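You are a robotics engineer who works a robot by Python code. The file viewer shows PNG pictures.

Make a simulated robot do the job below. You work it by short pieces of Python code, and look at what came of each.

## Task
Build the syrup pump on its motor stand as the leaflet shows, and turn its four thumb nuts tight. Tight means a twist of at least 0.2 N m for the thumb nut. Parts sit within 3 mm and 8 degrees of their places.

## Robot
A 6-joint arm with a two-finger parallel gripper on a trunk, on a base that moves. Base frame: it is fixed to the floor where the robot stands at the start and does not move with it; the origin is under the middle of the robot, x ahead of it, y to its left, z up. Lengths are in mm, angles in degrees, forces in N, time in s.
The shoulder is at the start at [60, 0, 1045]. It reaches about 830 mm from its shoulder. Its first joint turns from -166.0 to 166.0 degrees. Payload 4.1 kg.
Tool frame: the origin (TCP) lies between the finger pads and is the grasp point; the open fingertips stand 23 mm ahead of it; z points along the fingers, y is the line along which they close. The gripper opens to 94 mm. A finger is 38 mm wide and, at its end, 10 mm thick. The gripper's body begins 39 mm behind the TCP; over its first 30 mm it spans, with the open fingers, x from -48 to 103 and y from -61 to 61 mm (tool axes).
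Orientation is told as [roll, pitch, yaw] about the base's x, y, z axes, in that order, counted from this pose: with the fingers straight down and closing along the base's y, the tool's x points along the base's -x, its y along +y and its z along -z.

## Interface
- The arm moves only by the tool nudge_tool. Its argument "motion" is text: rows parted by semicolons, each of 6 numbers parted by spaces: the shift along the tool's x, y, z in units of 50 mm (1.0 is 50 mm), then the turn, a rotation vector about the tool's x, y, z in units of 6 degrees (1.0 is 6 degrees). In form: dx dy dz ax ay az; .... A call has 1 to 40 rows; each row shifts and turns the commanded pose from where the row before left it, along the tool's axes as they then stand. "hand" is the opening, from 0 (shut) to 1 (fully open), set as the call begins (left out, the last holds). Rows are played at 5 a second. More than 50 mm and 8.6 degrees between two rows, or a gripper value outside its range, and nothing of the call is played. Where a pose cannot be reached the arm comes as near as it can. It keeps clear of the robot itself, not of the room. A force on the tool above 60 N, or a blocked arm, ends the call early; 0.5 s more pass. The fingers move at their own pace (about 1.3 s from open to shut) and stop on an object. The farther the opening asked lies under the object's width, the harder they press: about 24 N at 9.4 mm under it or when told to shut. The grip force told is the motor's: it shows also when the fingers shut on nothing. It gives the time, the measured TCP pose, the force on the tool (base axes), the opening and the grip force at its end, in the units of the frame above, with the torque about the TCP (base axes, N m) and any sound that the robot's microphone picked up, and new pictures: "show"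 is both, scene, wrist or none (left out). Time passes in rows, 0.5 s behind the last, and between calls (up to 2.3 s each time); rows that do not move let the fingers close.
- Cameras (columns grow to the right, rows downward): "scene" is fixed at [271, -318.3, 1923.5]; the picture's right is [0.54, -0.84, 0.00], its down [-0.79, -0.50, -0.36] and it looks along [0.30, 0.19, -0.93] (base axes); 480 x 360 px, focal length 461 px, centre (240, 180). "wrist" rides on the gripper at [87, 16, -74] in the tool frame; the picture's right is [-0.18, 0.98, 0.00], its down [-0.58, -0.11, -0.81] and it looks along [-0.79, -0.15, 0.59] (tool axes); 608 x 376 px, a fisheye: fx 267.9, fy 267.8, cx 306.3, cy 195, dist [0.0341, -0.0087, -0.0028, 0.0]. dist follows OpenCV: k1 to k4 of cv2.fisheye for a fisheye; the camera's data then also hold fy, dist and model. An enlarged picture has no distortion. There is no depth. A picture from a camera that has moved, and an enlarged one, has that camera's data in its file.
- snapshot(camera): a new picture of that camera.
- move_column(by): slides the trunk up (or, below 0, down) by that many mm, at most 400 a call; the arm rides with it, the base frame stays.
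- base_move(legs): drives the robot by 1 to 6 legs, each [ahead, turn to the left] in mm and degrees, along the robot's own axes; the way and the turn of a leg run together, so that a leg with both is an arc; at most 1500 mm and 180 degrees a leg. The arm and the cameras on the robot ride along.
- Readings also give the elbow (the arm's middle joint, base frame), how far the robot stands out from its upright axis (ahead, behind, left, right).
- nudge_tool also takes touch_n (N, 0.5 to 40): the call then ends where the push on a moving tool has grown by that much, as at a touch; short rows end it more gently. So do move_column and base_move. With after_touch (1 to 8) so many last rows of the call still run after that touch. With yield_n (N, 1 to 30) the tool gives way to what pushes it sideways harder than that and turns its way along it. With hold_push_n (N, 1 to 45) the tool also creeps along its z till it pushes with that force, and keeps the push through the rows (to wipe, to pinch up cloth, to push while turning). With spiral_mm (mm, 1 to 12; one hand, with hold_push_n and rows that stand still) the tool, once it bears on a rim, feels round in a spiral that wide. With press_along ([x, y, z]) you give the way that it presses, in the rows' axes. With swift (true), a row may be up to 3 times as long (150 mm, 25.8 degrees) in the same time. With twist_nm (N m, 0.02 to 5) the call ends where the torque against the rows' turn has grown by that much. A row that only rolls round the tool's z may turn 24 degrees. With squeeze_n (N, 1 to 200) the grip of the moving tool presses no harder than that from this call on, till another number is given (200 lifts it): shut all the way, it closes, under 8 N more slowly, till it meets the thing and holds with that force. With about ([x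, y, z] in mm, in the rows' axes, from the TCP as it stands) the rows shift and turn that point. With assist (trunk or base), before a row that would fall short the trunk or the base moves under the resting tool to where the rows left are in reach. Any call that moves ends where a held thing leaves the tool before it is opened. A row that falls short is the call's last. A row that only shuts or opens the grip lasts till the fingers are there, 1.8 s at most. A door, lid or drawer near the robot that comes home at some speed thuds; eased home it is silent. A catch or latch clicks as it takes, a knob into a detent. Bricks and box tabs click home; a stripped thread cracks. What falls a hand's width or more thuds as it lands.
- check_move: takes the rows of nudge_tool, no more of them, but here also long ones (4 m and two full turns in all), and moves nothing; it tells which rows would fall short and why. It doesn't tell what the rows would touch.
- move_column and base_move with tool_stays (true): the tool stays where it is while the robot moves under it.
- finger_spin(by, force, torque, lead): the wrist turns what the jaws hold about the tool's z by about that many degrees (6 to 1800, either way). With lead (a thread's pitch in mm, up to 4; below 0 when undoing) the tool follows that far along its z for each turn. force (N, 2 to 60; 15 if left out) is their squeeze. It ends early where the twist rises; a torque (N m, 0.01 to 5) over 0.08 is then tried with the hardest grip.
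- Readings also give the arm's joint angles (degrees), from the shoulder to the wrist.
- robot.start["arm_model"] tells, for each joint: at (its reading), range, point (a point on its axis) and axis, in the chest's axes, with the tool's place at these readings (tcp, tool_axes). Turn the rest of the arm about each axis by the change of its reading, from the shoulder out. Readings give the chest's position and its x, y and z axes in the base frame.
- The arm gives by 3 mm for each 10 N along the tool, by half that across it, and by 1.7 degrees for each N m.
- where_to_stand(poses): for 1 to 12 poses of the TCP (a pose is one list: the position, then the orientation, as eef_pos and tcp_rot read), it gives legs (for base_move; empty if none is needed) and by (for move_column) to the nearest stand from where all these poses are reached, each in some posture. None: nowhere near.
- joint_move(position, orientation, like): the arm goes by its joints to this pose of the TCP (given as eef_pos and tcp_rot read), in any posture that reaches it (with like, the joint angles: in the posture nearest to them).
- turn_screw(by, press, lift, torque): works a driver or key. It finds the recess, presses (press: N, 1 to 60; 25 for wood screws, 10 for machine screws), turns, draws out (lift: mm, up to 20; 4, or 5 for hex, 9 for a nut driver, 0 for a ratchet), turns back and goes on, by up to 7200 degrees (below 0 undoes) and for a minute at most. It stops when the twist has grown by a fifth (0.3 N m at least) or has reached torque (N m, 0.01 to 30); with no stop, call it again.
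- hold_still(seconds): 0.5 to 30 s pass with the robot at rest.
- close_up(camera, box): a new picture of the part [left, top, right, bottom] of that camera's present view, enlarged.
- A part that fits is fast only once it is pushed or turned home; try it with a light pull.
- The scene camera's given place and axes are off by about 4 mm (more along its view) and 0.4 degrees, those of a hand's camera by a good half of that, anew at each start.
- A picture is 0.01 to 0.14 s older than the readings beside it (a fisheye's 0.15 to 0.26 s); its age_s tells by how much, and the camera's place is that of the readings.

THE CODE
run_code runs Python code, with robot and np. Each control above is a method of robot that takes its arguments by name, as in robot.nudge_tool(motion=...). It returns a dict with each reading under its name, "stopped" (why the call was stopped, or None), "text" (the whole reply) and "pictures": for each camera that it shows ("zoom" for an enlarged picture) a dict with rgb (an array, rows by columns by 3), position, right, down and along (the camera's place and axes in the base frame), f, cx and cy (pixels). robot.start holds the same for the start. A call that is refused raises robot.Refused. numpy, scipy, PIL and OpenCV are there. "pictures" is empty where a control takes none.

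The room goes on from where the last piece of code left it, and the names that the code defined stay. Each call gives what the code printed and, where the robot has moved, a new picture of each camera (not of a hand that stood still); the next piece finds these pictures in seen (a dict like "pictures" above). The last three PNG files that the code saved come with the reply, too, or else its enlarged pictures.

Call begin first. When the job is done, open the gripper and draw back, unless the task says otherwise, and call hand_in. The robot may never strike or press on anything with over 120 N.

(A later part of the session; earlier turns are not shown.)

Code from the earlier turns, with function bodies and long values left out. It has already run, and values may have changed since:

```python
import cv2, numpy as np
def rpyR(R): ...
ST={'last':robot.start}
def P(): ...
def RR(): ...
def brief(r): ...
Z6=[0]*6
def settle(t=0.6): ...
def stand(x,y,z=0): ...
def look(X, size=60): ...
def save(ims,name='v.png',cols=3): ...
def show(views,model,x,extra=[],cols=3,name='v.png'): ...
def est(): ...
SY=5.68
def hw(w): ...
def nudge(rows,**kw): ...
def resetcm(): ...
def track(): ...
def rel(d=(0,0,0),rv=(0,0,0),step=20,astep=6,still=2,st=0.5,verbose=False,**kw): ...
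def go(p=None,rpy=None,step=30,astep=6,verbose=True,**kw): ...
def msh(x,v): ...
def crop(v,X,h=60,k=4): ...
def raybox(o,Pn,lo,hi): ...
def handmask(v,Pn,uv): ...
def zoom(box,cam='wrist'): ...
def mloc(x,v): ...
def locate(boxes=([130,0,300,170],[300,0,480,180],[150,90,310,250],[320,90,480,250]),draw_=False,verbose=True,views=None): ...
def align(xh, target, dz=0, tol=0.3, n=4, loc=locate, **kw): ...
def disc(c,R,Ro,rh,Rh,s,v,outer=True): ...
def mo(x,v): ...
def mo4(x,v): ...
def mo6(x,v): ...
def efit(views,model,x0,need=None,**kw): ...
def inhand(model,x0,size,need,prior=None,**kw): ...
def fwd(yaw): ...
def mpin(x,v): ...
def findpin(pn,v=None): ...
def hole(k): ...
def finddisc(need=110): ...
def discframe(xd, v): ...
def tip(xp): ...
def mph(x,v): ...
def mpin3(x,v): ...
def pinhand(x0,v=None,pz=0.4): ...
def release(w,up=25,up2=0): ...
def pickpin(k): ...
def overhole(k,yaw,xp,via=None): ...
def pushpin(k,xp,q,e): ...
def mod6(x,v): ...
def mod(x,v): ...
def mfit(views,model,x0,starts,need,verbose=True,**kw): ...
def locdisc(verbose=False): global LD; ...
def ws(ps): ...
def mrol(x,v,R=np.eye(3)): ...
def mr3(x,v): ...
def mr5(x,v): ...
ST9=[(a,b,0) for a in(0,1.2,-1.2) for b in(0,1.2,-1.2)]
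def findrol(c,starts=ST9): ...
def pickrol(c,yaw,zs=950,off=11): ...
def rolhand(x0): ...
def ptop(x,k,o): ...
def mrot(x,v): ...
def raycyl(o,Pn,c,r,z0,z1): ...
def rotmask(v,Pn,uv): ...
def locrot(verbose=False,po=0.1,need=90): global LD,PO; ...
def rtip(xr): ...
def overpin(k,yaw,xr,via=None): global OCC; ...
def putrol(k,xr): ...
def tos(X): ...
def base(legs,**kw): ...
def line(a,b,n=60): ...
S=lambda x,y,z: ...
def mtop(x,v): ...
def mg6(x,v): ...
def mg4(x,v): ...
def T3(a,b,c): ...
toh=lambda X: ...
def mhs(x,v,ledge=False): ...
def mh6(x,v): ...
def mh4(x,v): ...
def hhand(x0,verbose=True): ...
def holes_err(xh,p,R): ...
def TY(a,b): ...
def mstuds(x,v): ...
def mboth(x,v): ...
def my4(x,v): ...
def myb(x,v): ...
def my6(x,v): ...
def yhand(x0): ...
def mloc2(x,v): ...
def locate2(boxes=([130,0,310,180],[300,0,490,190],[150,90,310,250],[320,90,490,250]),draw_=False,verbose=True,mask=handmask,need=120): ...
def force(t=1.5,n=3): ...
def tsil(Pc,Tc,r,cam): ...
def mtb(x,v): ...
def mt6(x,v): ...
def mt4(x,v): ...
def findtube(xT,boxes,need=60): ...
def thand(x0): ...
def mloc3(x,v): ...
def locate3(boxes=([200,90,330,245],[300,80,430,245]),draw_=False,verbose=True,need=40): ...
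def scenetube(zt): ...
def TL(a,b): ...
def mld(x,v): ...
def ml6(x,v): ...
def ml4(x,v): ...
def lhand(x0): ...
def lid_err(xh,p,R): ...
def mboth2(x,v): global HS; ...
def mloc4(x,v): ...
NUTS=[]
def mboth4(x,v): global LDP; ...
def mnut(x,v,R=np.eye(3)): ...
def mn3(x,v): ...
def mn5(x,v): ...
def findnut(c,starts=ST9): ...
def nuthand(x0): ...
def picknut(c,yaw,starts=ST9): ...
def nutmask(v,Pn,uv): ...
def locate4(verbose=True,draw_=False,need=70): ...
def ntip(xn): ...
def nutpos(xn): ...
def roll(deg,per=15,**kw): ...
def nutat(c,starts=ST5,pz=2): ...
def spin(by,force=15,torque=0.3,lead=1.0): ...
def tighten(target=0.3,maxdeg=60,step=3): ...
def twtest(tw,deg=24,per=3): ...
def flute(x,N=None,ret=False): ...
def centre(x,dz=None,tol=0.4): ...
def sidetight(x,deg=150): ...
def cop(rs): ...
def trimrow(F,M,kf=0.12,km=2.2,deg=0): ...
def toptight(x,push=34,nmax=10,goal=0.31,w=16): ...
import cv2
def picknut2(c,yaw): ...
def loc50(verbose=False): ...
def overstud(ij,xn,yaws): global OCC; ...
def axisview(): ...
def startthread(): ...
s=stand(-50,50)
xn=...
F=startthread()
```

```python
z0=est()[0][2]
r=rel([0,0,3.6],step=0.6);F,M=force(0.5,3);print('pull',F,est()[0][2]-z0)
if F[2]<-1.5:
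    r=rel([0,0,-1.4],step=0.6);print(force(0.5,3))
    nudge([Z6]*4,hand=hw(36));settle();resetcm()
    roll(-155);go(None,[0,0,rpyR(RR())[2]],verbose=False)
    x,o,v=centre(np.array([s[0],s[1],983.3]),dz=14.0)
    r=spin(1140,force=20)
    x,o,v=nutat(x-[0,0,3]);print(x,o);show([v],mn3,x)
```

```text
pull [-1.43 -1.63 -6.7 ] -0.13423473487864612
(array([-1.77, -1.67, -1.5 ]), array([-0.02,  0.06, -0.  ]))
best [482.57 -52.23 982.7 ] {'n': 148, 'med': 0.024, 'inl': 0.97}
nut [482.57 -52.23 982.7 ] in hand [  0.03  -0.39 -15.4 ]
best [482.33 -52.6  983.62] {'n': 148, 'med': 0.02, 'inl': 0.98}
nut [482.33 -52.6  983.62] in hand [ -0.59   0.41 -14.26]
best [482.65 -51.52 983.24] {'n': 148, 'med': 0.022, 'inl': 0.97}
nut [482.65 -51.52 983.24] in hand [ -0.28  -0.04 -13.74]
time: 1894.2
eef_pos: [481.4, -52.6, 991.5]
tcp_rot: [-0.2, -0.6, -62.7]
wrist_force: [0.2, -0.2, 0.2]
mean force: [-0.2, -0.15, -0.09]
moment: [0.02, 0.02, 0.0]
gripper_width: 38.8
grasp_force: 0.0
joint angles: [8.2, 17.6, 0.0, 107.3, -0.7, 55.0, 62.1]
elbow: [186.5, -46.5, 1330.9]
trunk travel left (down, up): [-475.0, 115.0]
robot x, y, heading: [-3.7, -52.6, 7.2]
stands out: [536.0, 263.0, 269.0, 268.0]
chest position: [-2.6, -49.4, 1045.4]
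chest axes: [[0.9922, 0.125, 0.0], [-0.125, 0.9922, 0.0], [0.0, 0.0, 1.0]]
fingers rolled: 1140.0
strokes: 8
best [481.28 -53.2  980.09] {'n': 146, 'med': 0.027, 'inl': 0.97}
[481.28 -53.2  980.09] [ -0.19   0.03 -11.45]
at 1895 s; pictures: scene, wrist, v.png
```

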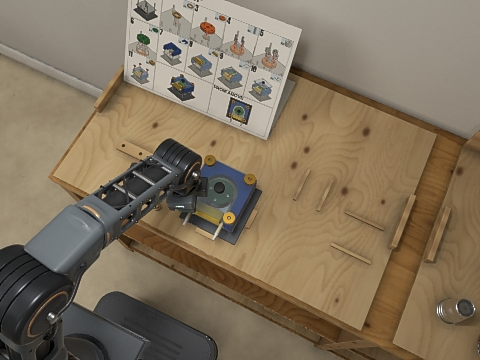

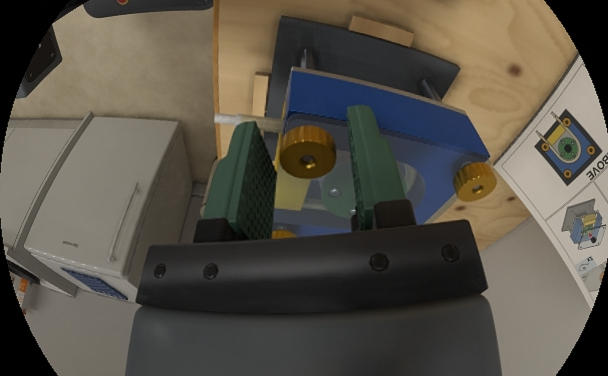

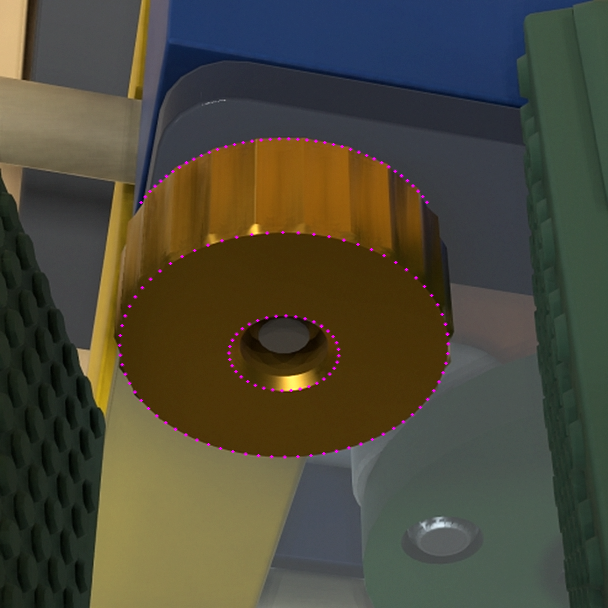

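```python
rel([0,0,1.5]);roll(-150)
x=sidetight(x,90)
x,o,v=nutat(x);print(x,o,ST['last']['joint angles'])
print(toptight(x,nmax=6,goal=0.30))
```

```text
best [482.62 -51.46 980.16] {'n': 148, 'med': 0.026, 'inl': 0.96}
nut [482.62 -51.46 980.16] in hand [  0.57   0.   -12.81]
best [481.83 -51.12 979.77] {'n': 146, 'med': 0.025, 'inl': 0.96}
nut [481.83 -51.12 979.77] in hand [ -0.29  -0.6  -13.75]
best [482.02 -51.46 980.18] {'n': 147, 'med': 0.023, 'inl': 0.95}
nut [482.02 -51.46 980.18] in hand [ -0.08   0.83 -12.64]
t 1905.2 pos [482.8, -51.7, 993.1] rot [0.1, 0.1, 87.4] F [-2.9, 0.2, -0.3] M [0.01, 0.03, 0.03] w 24.9 gf 23.8 stop None
57.7 [0.01, 0.0, 0.18] [0.1, -0.8, 0.0] 24.9 None
27.6 [-0.01, -0.02, 0.14] [-0.1, -0.4, 0.4] 25.0 None
-2.4 [-0.07, -0.01, 0.15] [0.9, -1.1, 0.1] 24.6 None
best [482.95 -52.38 980.64] {'n': 147, 'med': 0.019, 'inl': 0.98}
[482.95 -52.38 980.64] [ -0.49  -0.02 -12.94] [8.4, 17.7, 0.0, 106.9, -0.1, 55.5, 1.4]
best [482.92 -52.36 980.68] {'n': 148, 'med': 0.021, 'inl': 0.98}
[ -0.52  -0.   -12.91]
best [482.45 -51.4  980.83] {'n': 148, 'med': 0.013, 'inl': 0.93}
[ -0.2   -0.18 -28.98]
t 1921.0 pos [483.5, -51.6, 1004.8] rot [0.0, 0.1, -2.5] F [-0.5, 0.1, -0.5] M [-0.01, 0.04, 0.01] w 16.5 gf 0.0 stop stopped in row 8: the force on the tool changed by as much as was asked; the commanded pose now lies on the row's line, as far along as the tool got
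t 1923.3 pos [483.3, -51.5, 1004.7] rot [0.0, -0.3, -2.5] F [-2.7, 0.0, 33.9] M [0.05, 0.12, -0.01] w 16.4 gf 0.0 stop None
trim [-2.47 -0.43 32.87] [0.05 0.09 0.  ]
trim [-2.87 -0.1  35.2 ] [-0.02  0.06  0.01]
trim [-0.37  1.57 34.3 ] [-0.07  0.12 -0.01]
trim [-0.83  1.43 34.03] [ 0.02  0.05 -0.01]
[0.0, -0.3, -8.1] [483.4, -51.5, 1004.7] [ 1.5 -0.8 35.2] [0.13 0.09 0.19] 16.4 None None
[0.2, 0.0, -13.9] [483.5, -51.6, 1004.7] [-1.   1.1 33.9] [-0.15  0.06  0.27] 16.4 None None
[-0.1, 0.0, -19.8] [483.6, -51.6, 1004.7] [-1.1  1.4 33.3] [ 0.17 -0.07  0.29] 16.4 None None
[0.0, -0.1, -25.8] [483.5, -51.6, 1004.7] [-0.1 -0.1 35.2] [-0.11  0.1   0.31] 16.4 None None
t 1937.5 pos [481.9, -51.7, 1018.2] rot [-0.4, 0.6, -26.6] F [0.0, -0.5, -0.2] M [0.0, -0.01, -0.02] w 16.5 gf 0.1 stop None
0.31
at 1938 s; pictures: scene, wrist, v.png
```

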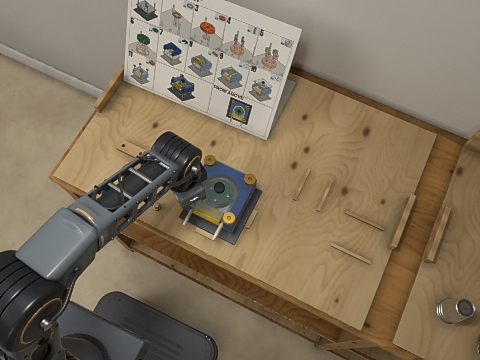

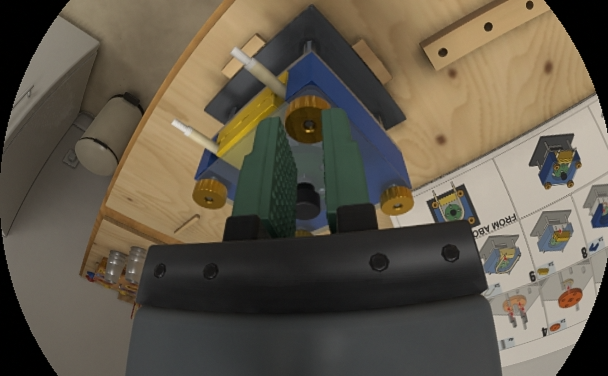

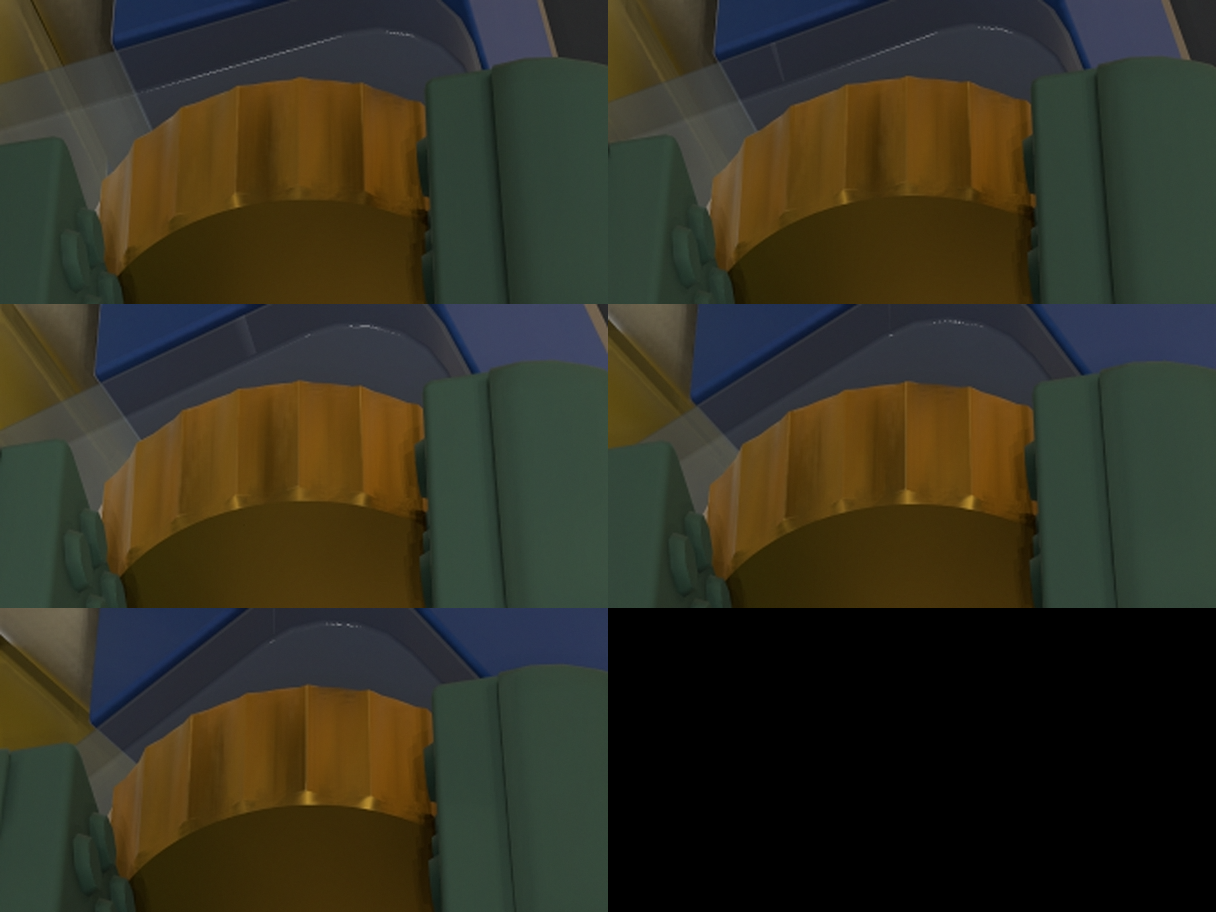

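```python
NUTS.append((-1,1));OCC=[]
def recheck(ij,yaw):
    s=stand(ij[0]*50,ij[1]*50)
    go([*P()[:2],1035],[0,0,rpyR(RR())[2]],verbose=False,hand=hw(38))
    go([s[0],s[1],1035],[0,0,yaw],verbose=False)
    go([s[0],s[1],1008],verbose=False,step=10)
    x,o,v=nutat(np.array([s[0],s[1],980.]),starts=ST9);d=x-v['tp2']
    r=rel([d[0],d[1],d[2]+13.5],step=3,touch_n=3);track()
    if r['stopped']: raise RuntimeError('touch')
    x,o,v=centre(x,dz=13.5,tol=0.6)
    nudge([Z6]*2,hand=0,squeeze_n=200);r=settle(1.5)
    ims=[look(x-[0,0,4],34)['rgb'][:304]]
    for k in range(2):
        r=nudge([[0,0,0,0,0,1]]);print(ij,r['tcp_rot'][2],r['moment'],r['gripper_width']);settle()
        ims.append(look(x-[0,0,4],34)['rgb'][:304])
    nudge([Z6]*4,hand=hw(38));settle();resetcm()
    rel([0,0,20],step=5)
    return np.vstack(ims)
a=recheck((-1,-1),40);b=recheck((1,-1),40);save([np.hstack([a,b])])
```

```text
best [ 492.94 -150.67  980.2 ] {'n': 148, 'med': 0.011, 'inl': 0.95}
best [ 492.25 -151.2   980.92] {'n': 148, 'med': 0.016, 'inl': 0.97}
nut [ 492.25 -151.2   980.92] in hand [ -0.19  -0.54 -14.07]
(-1, -1) 34.2 [-0.03, -0.01, 0.17] 25.1
(-1, -1) 28.2 [0.02, 0.0, 0.14] 25.1
best [ 591.69 -142.23  980.01] {'n': 148, 'med': 0.012, 'inl': 1.0}
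best [ 591.22 -142.1   980.48] {'n': 148, 'med': 0.018, 'inl': 0.99}
nut [ 591.22 -142.1   980.48] in hand [ -0.13   0.07 -13.69]
(1, -1) 34.0 [-0.02, -0.02, 0.18] 25.2
(1, -1) 28.0 [0.0, -0.02, 0.13] 25.2
at 1970 s; pictures: scene, wrist, v.png
```

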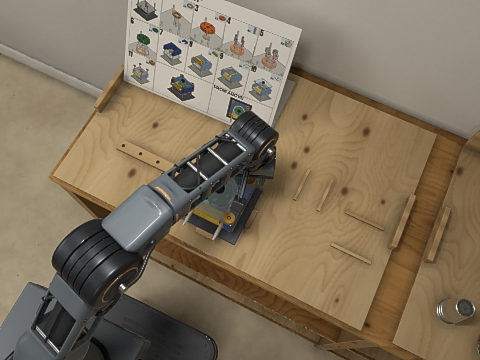

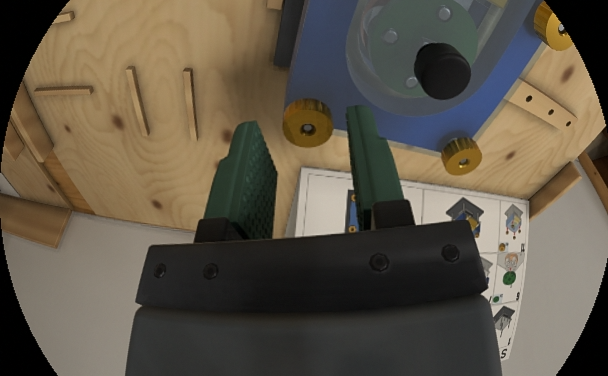

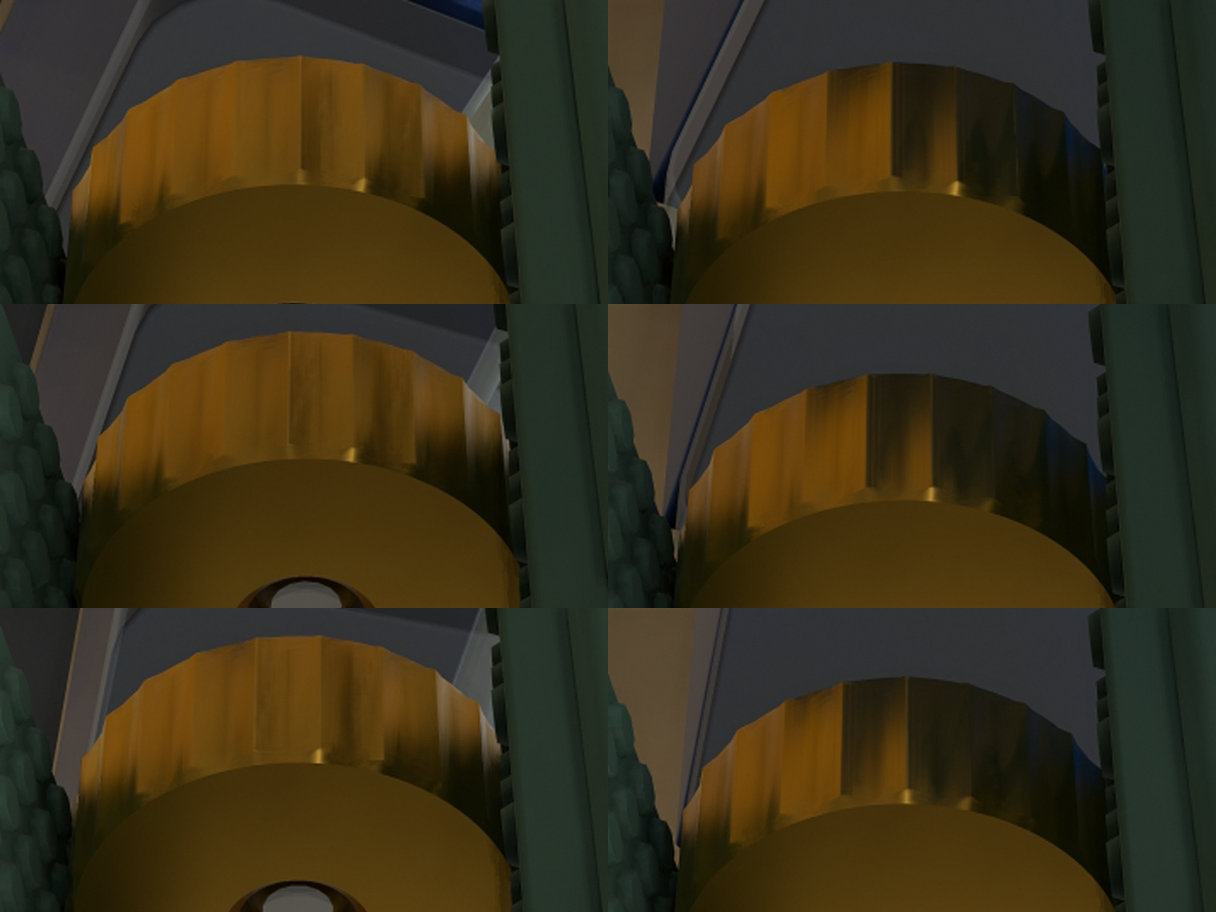

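```python
a=recheck((1,1),20);b=recheck((-1,1),20);save([np.hstack([a,b])])
```

```text
best [582.79 -42.62 979.93] {'n': 148, 'med': 0.013, 'inl': 0.99}
best [582.22 -41.61 979.47] {'n': 148, 'med': 0.014, 'inl': 0.99}
nut [582.22 -41.61 979.47] in hand [ -0.64   0.46 -11.94]
best [582.38 -42.4  979.81] {'n': 148, 'med': 0.018, 'inl': 0.98}
nut [582.38 -42.4  979.81] in hand [  0.53  -0.32 -13.81]
best [582.61 -42.04 980.17] {'n': 148, 'med': 0.014, 'inl': 0.99}
nut [582.61 -42.04 980.17] in hand [ -0.66   0.41 -13.75]
(1, 1) 14.0 [-0.03, 0.03, 0.13] 24.4
(1, 1) 8.1 [-0.02, -0.02, 0.2] 24.5
best [482.77 -51.13 979.36] {'n': 147, 'med': 0.018, 'inl': 0.97}
best [483.87 -51.94 980.62] {'n': 148, 'med': 0.023, 'inl': 0.98}
nut [483.87 -51.94 980.62] in hand [ -0.02   0.01 -14.04]
(-1, 1) 14.2 [-0.02, 0.05, 0.14] 24.8
(-1, 1) 8.4 [-0.05, 0.02, 0.19] 24.9
at 2004 s; pictures: scene, wrist, v.png
```

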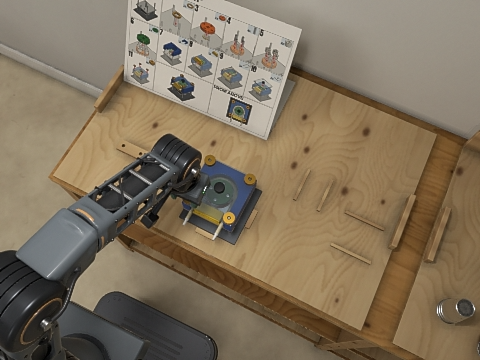

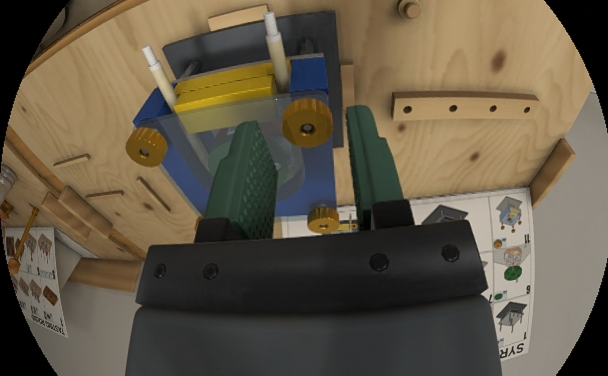

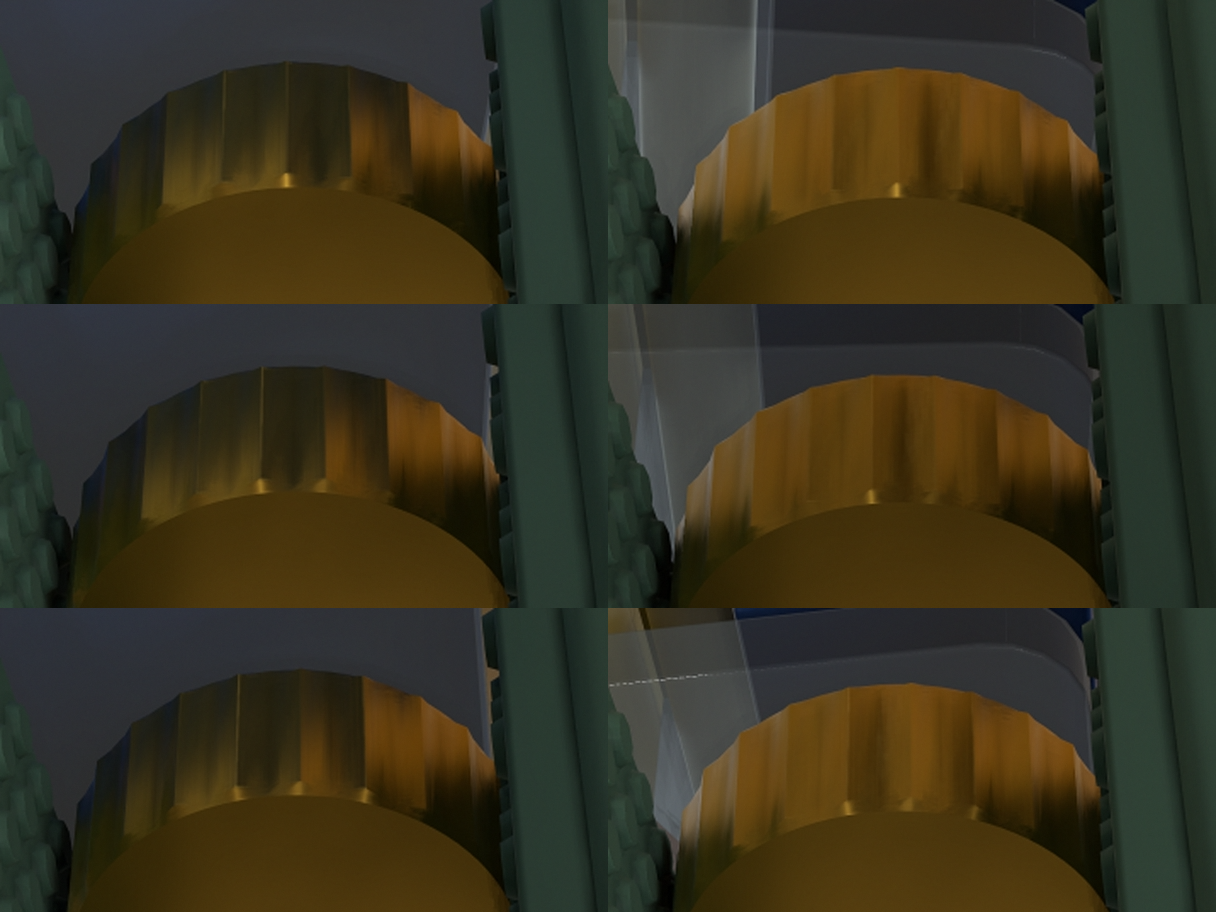

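```python
go([*P()[:2],1060],[0,0,SY],verbose=False,hand=1.0)
p=stand(60,0,0);go([p[0],p[1],1090],[0,0,SY])
v1=look(stand(-10,0,40),210)
go([*stand(-10,150)[:2],1060],[0,0,SY-60],verbose=False)
v2=look(stand(-10,0,30),220)
go([*stand(-170,60)[:2],1200],[0,0,SY])
z1=zoom([160,140,280,250],'scene');z2=zoom([120,0,310,145],'scene')
cv2.imwrite('a.png',np.hstack([v1['rgb'],v2['rgb']])[:,:,::-1])
cv2.imwrite('b.png',cv2.resize(z1['rgb'],None,fx=2,fy=2,interpolation=cv2.INTER_CUBIC)[:,:,::-1])
z3=zoom([120,55,280,140],'scene')
cv2.imwrite('c.png',cv2.resize(z3['rgb'],None,fx=2.4,fy=2.4,interpolation=cv2.INTER_CUBIC)[:,:,::-1])
```

```text
t 2007.1 pos [595.0, -91.3, 1087.8] rot [0.2, 0.1, 5.4] F [0.7, -0.3, 0.4] M [0.01, 0.0, -0.01] w 93.8 gf 0.0 stop None
t 2013.0 pos [361.4, -55.5, 1199.9] rot [0.3, -0.2, 5.4] F [1.1, -0.1, -0.2] M [0.01, -0.01, -0.02] w 93.8 gf 0.0 stop None
at 2013 s; pictures: scene, wrist, a.png, b.png, c.png
```

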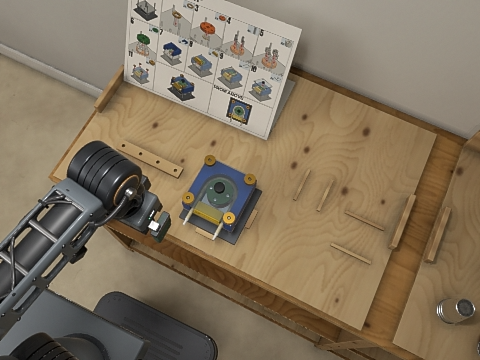

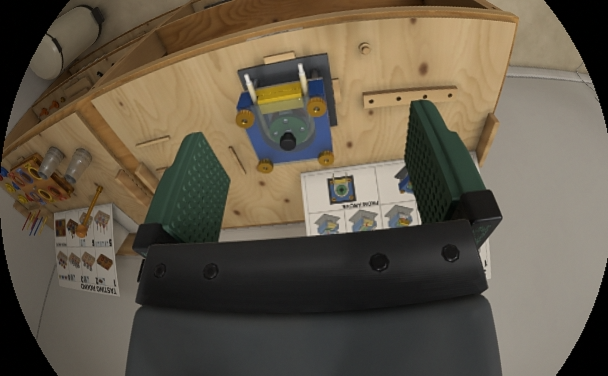

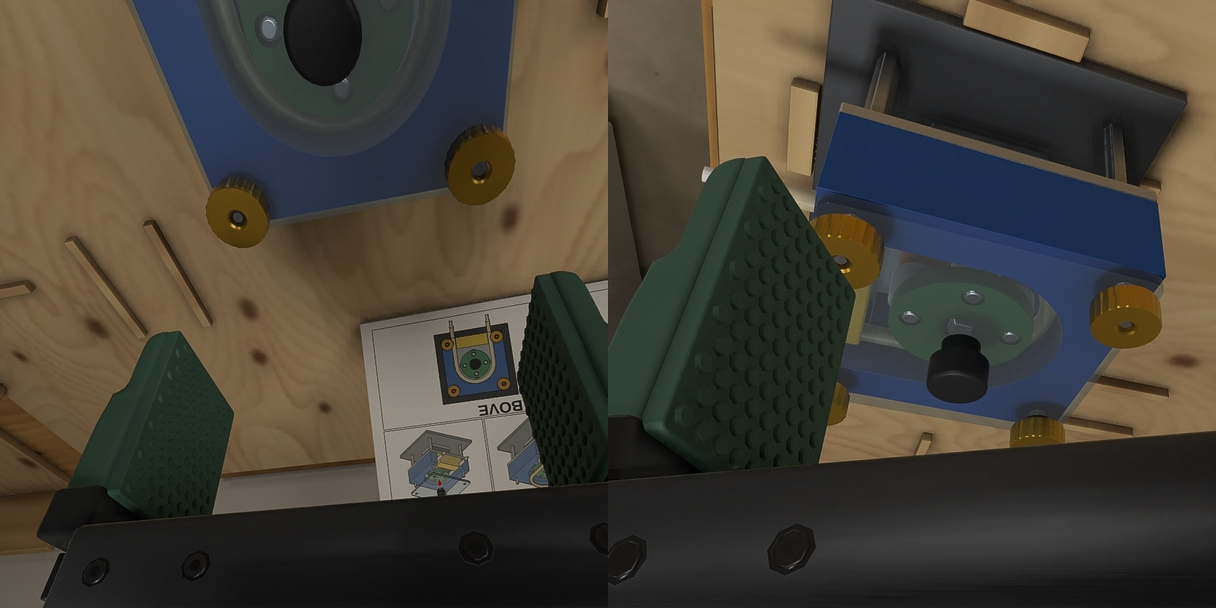

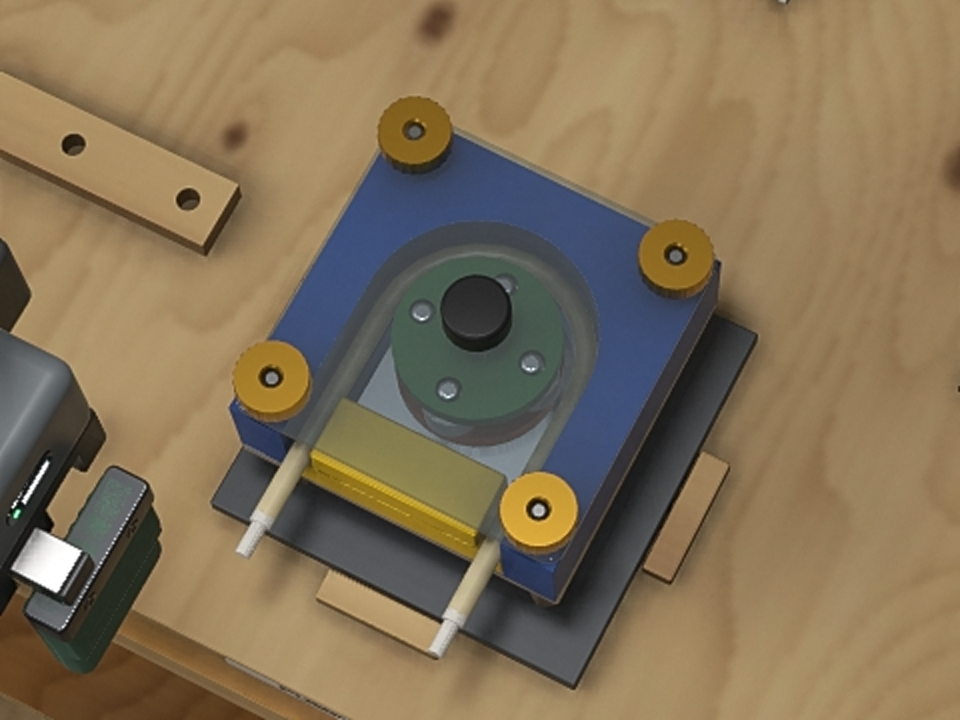

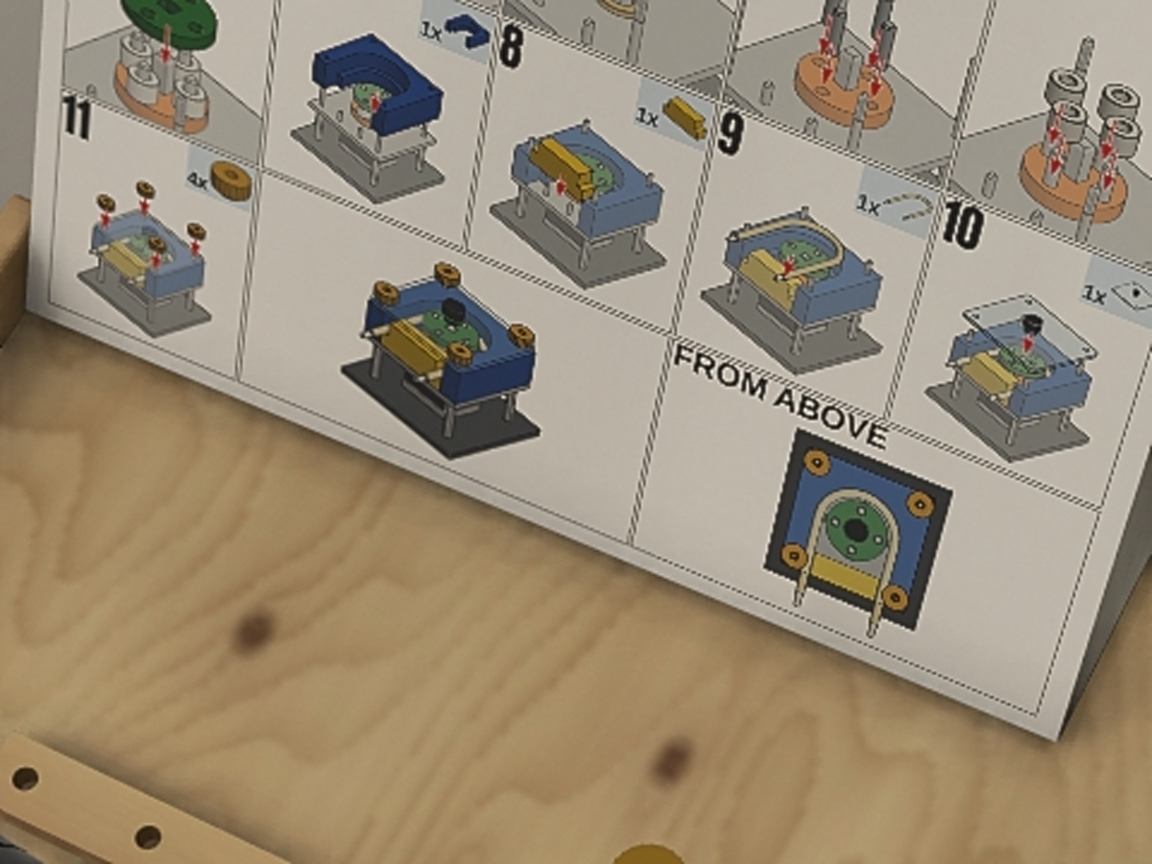

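Request:
hand_in()

```text
Handed in.
```

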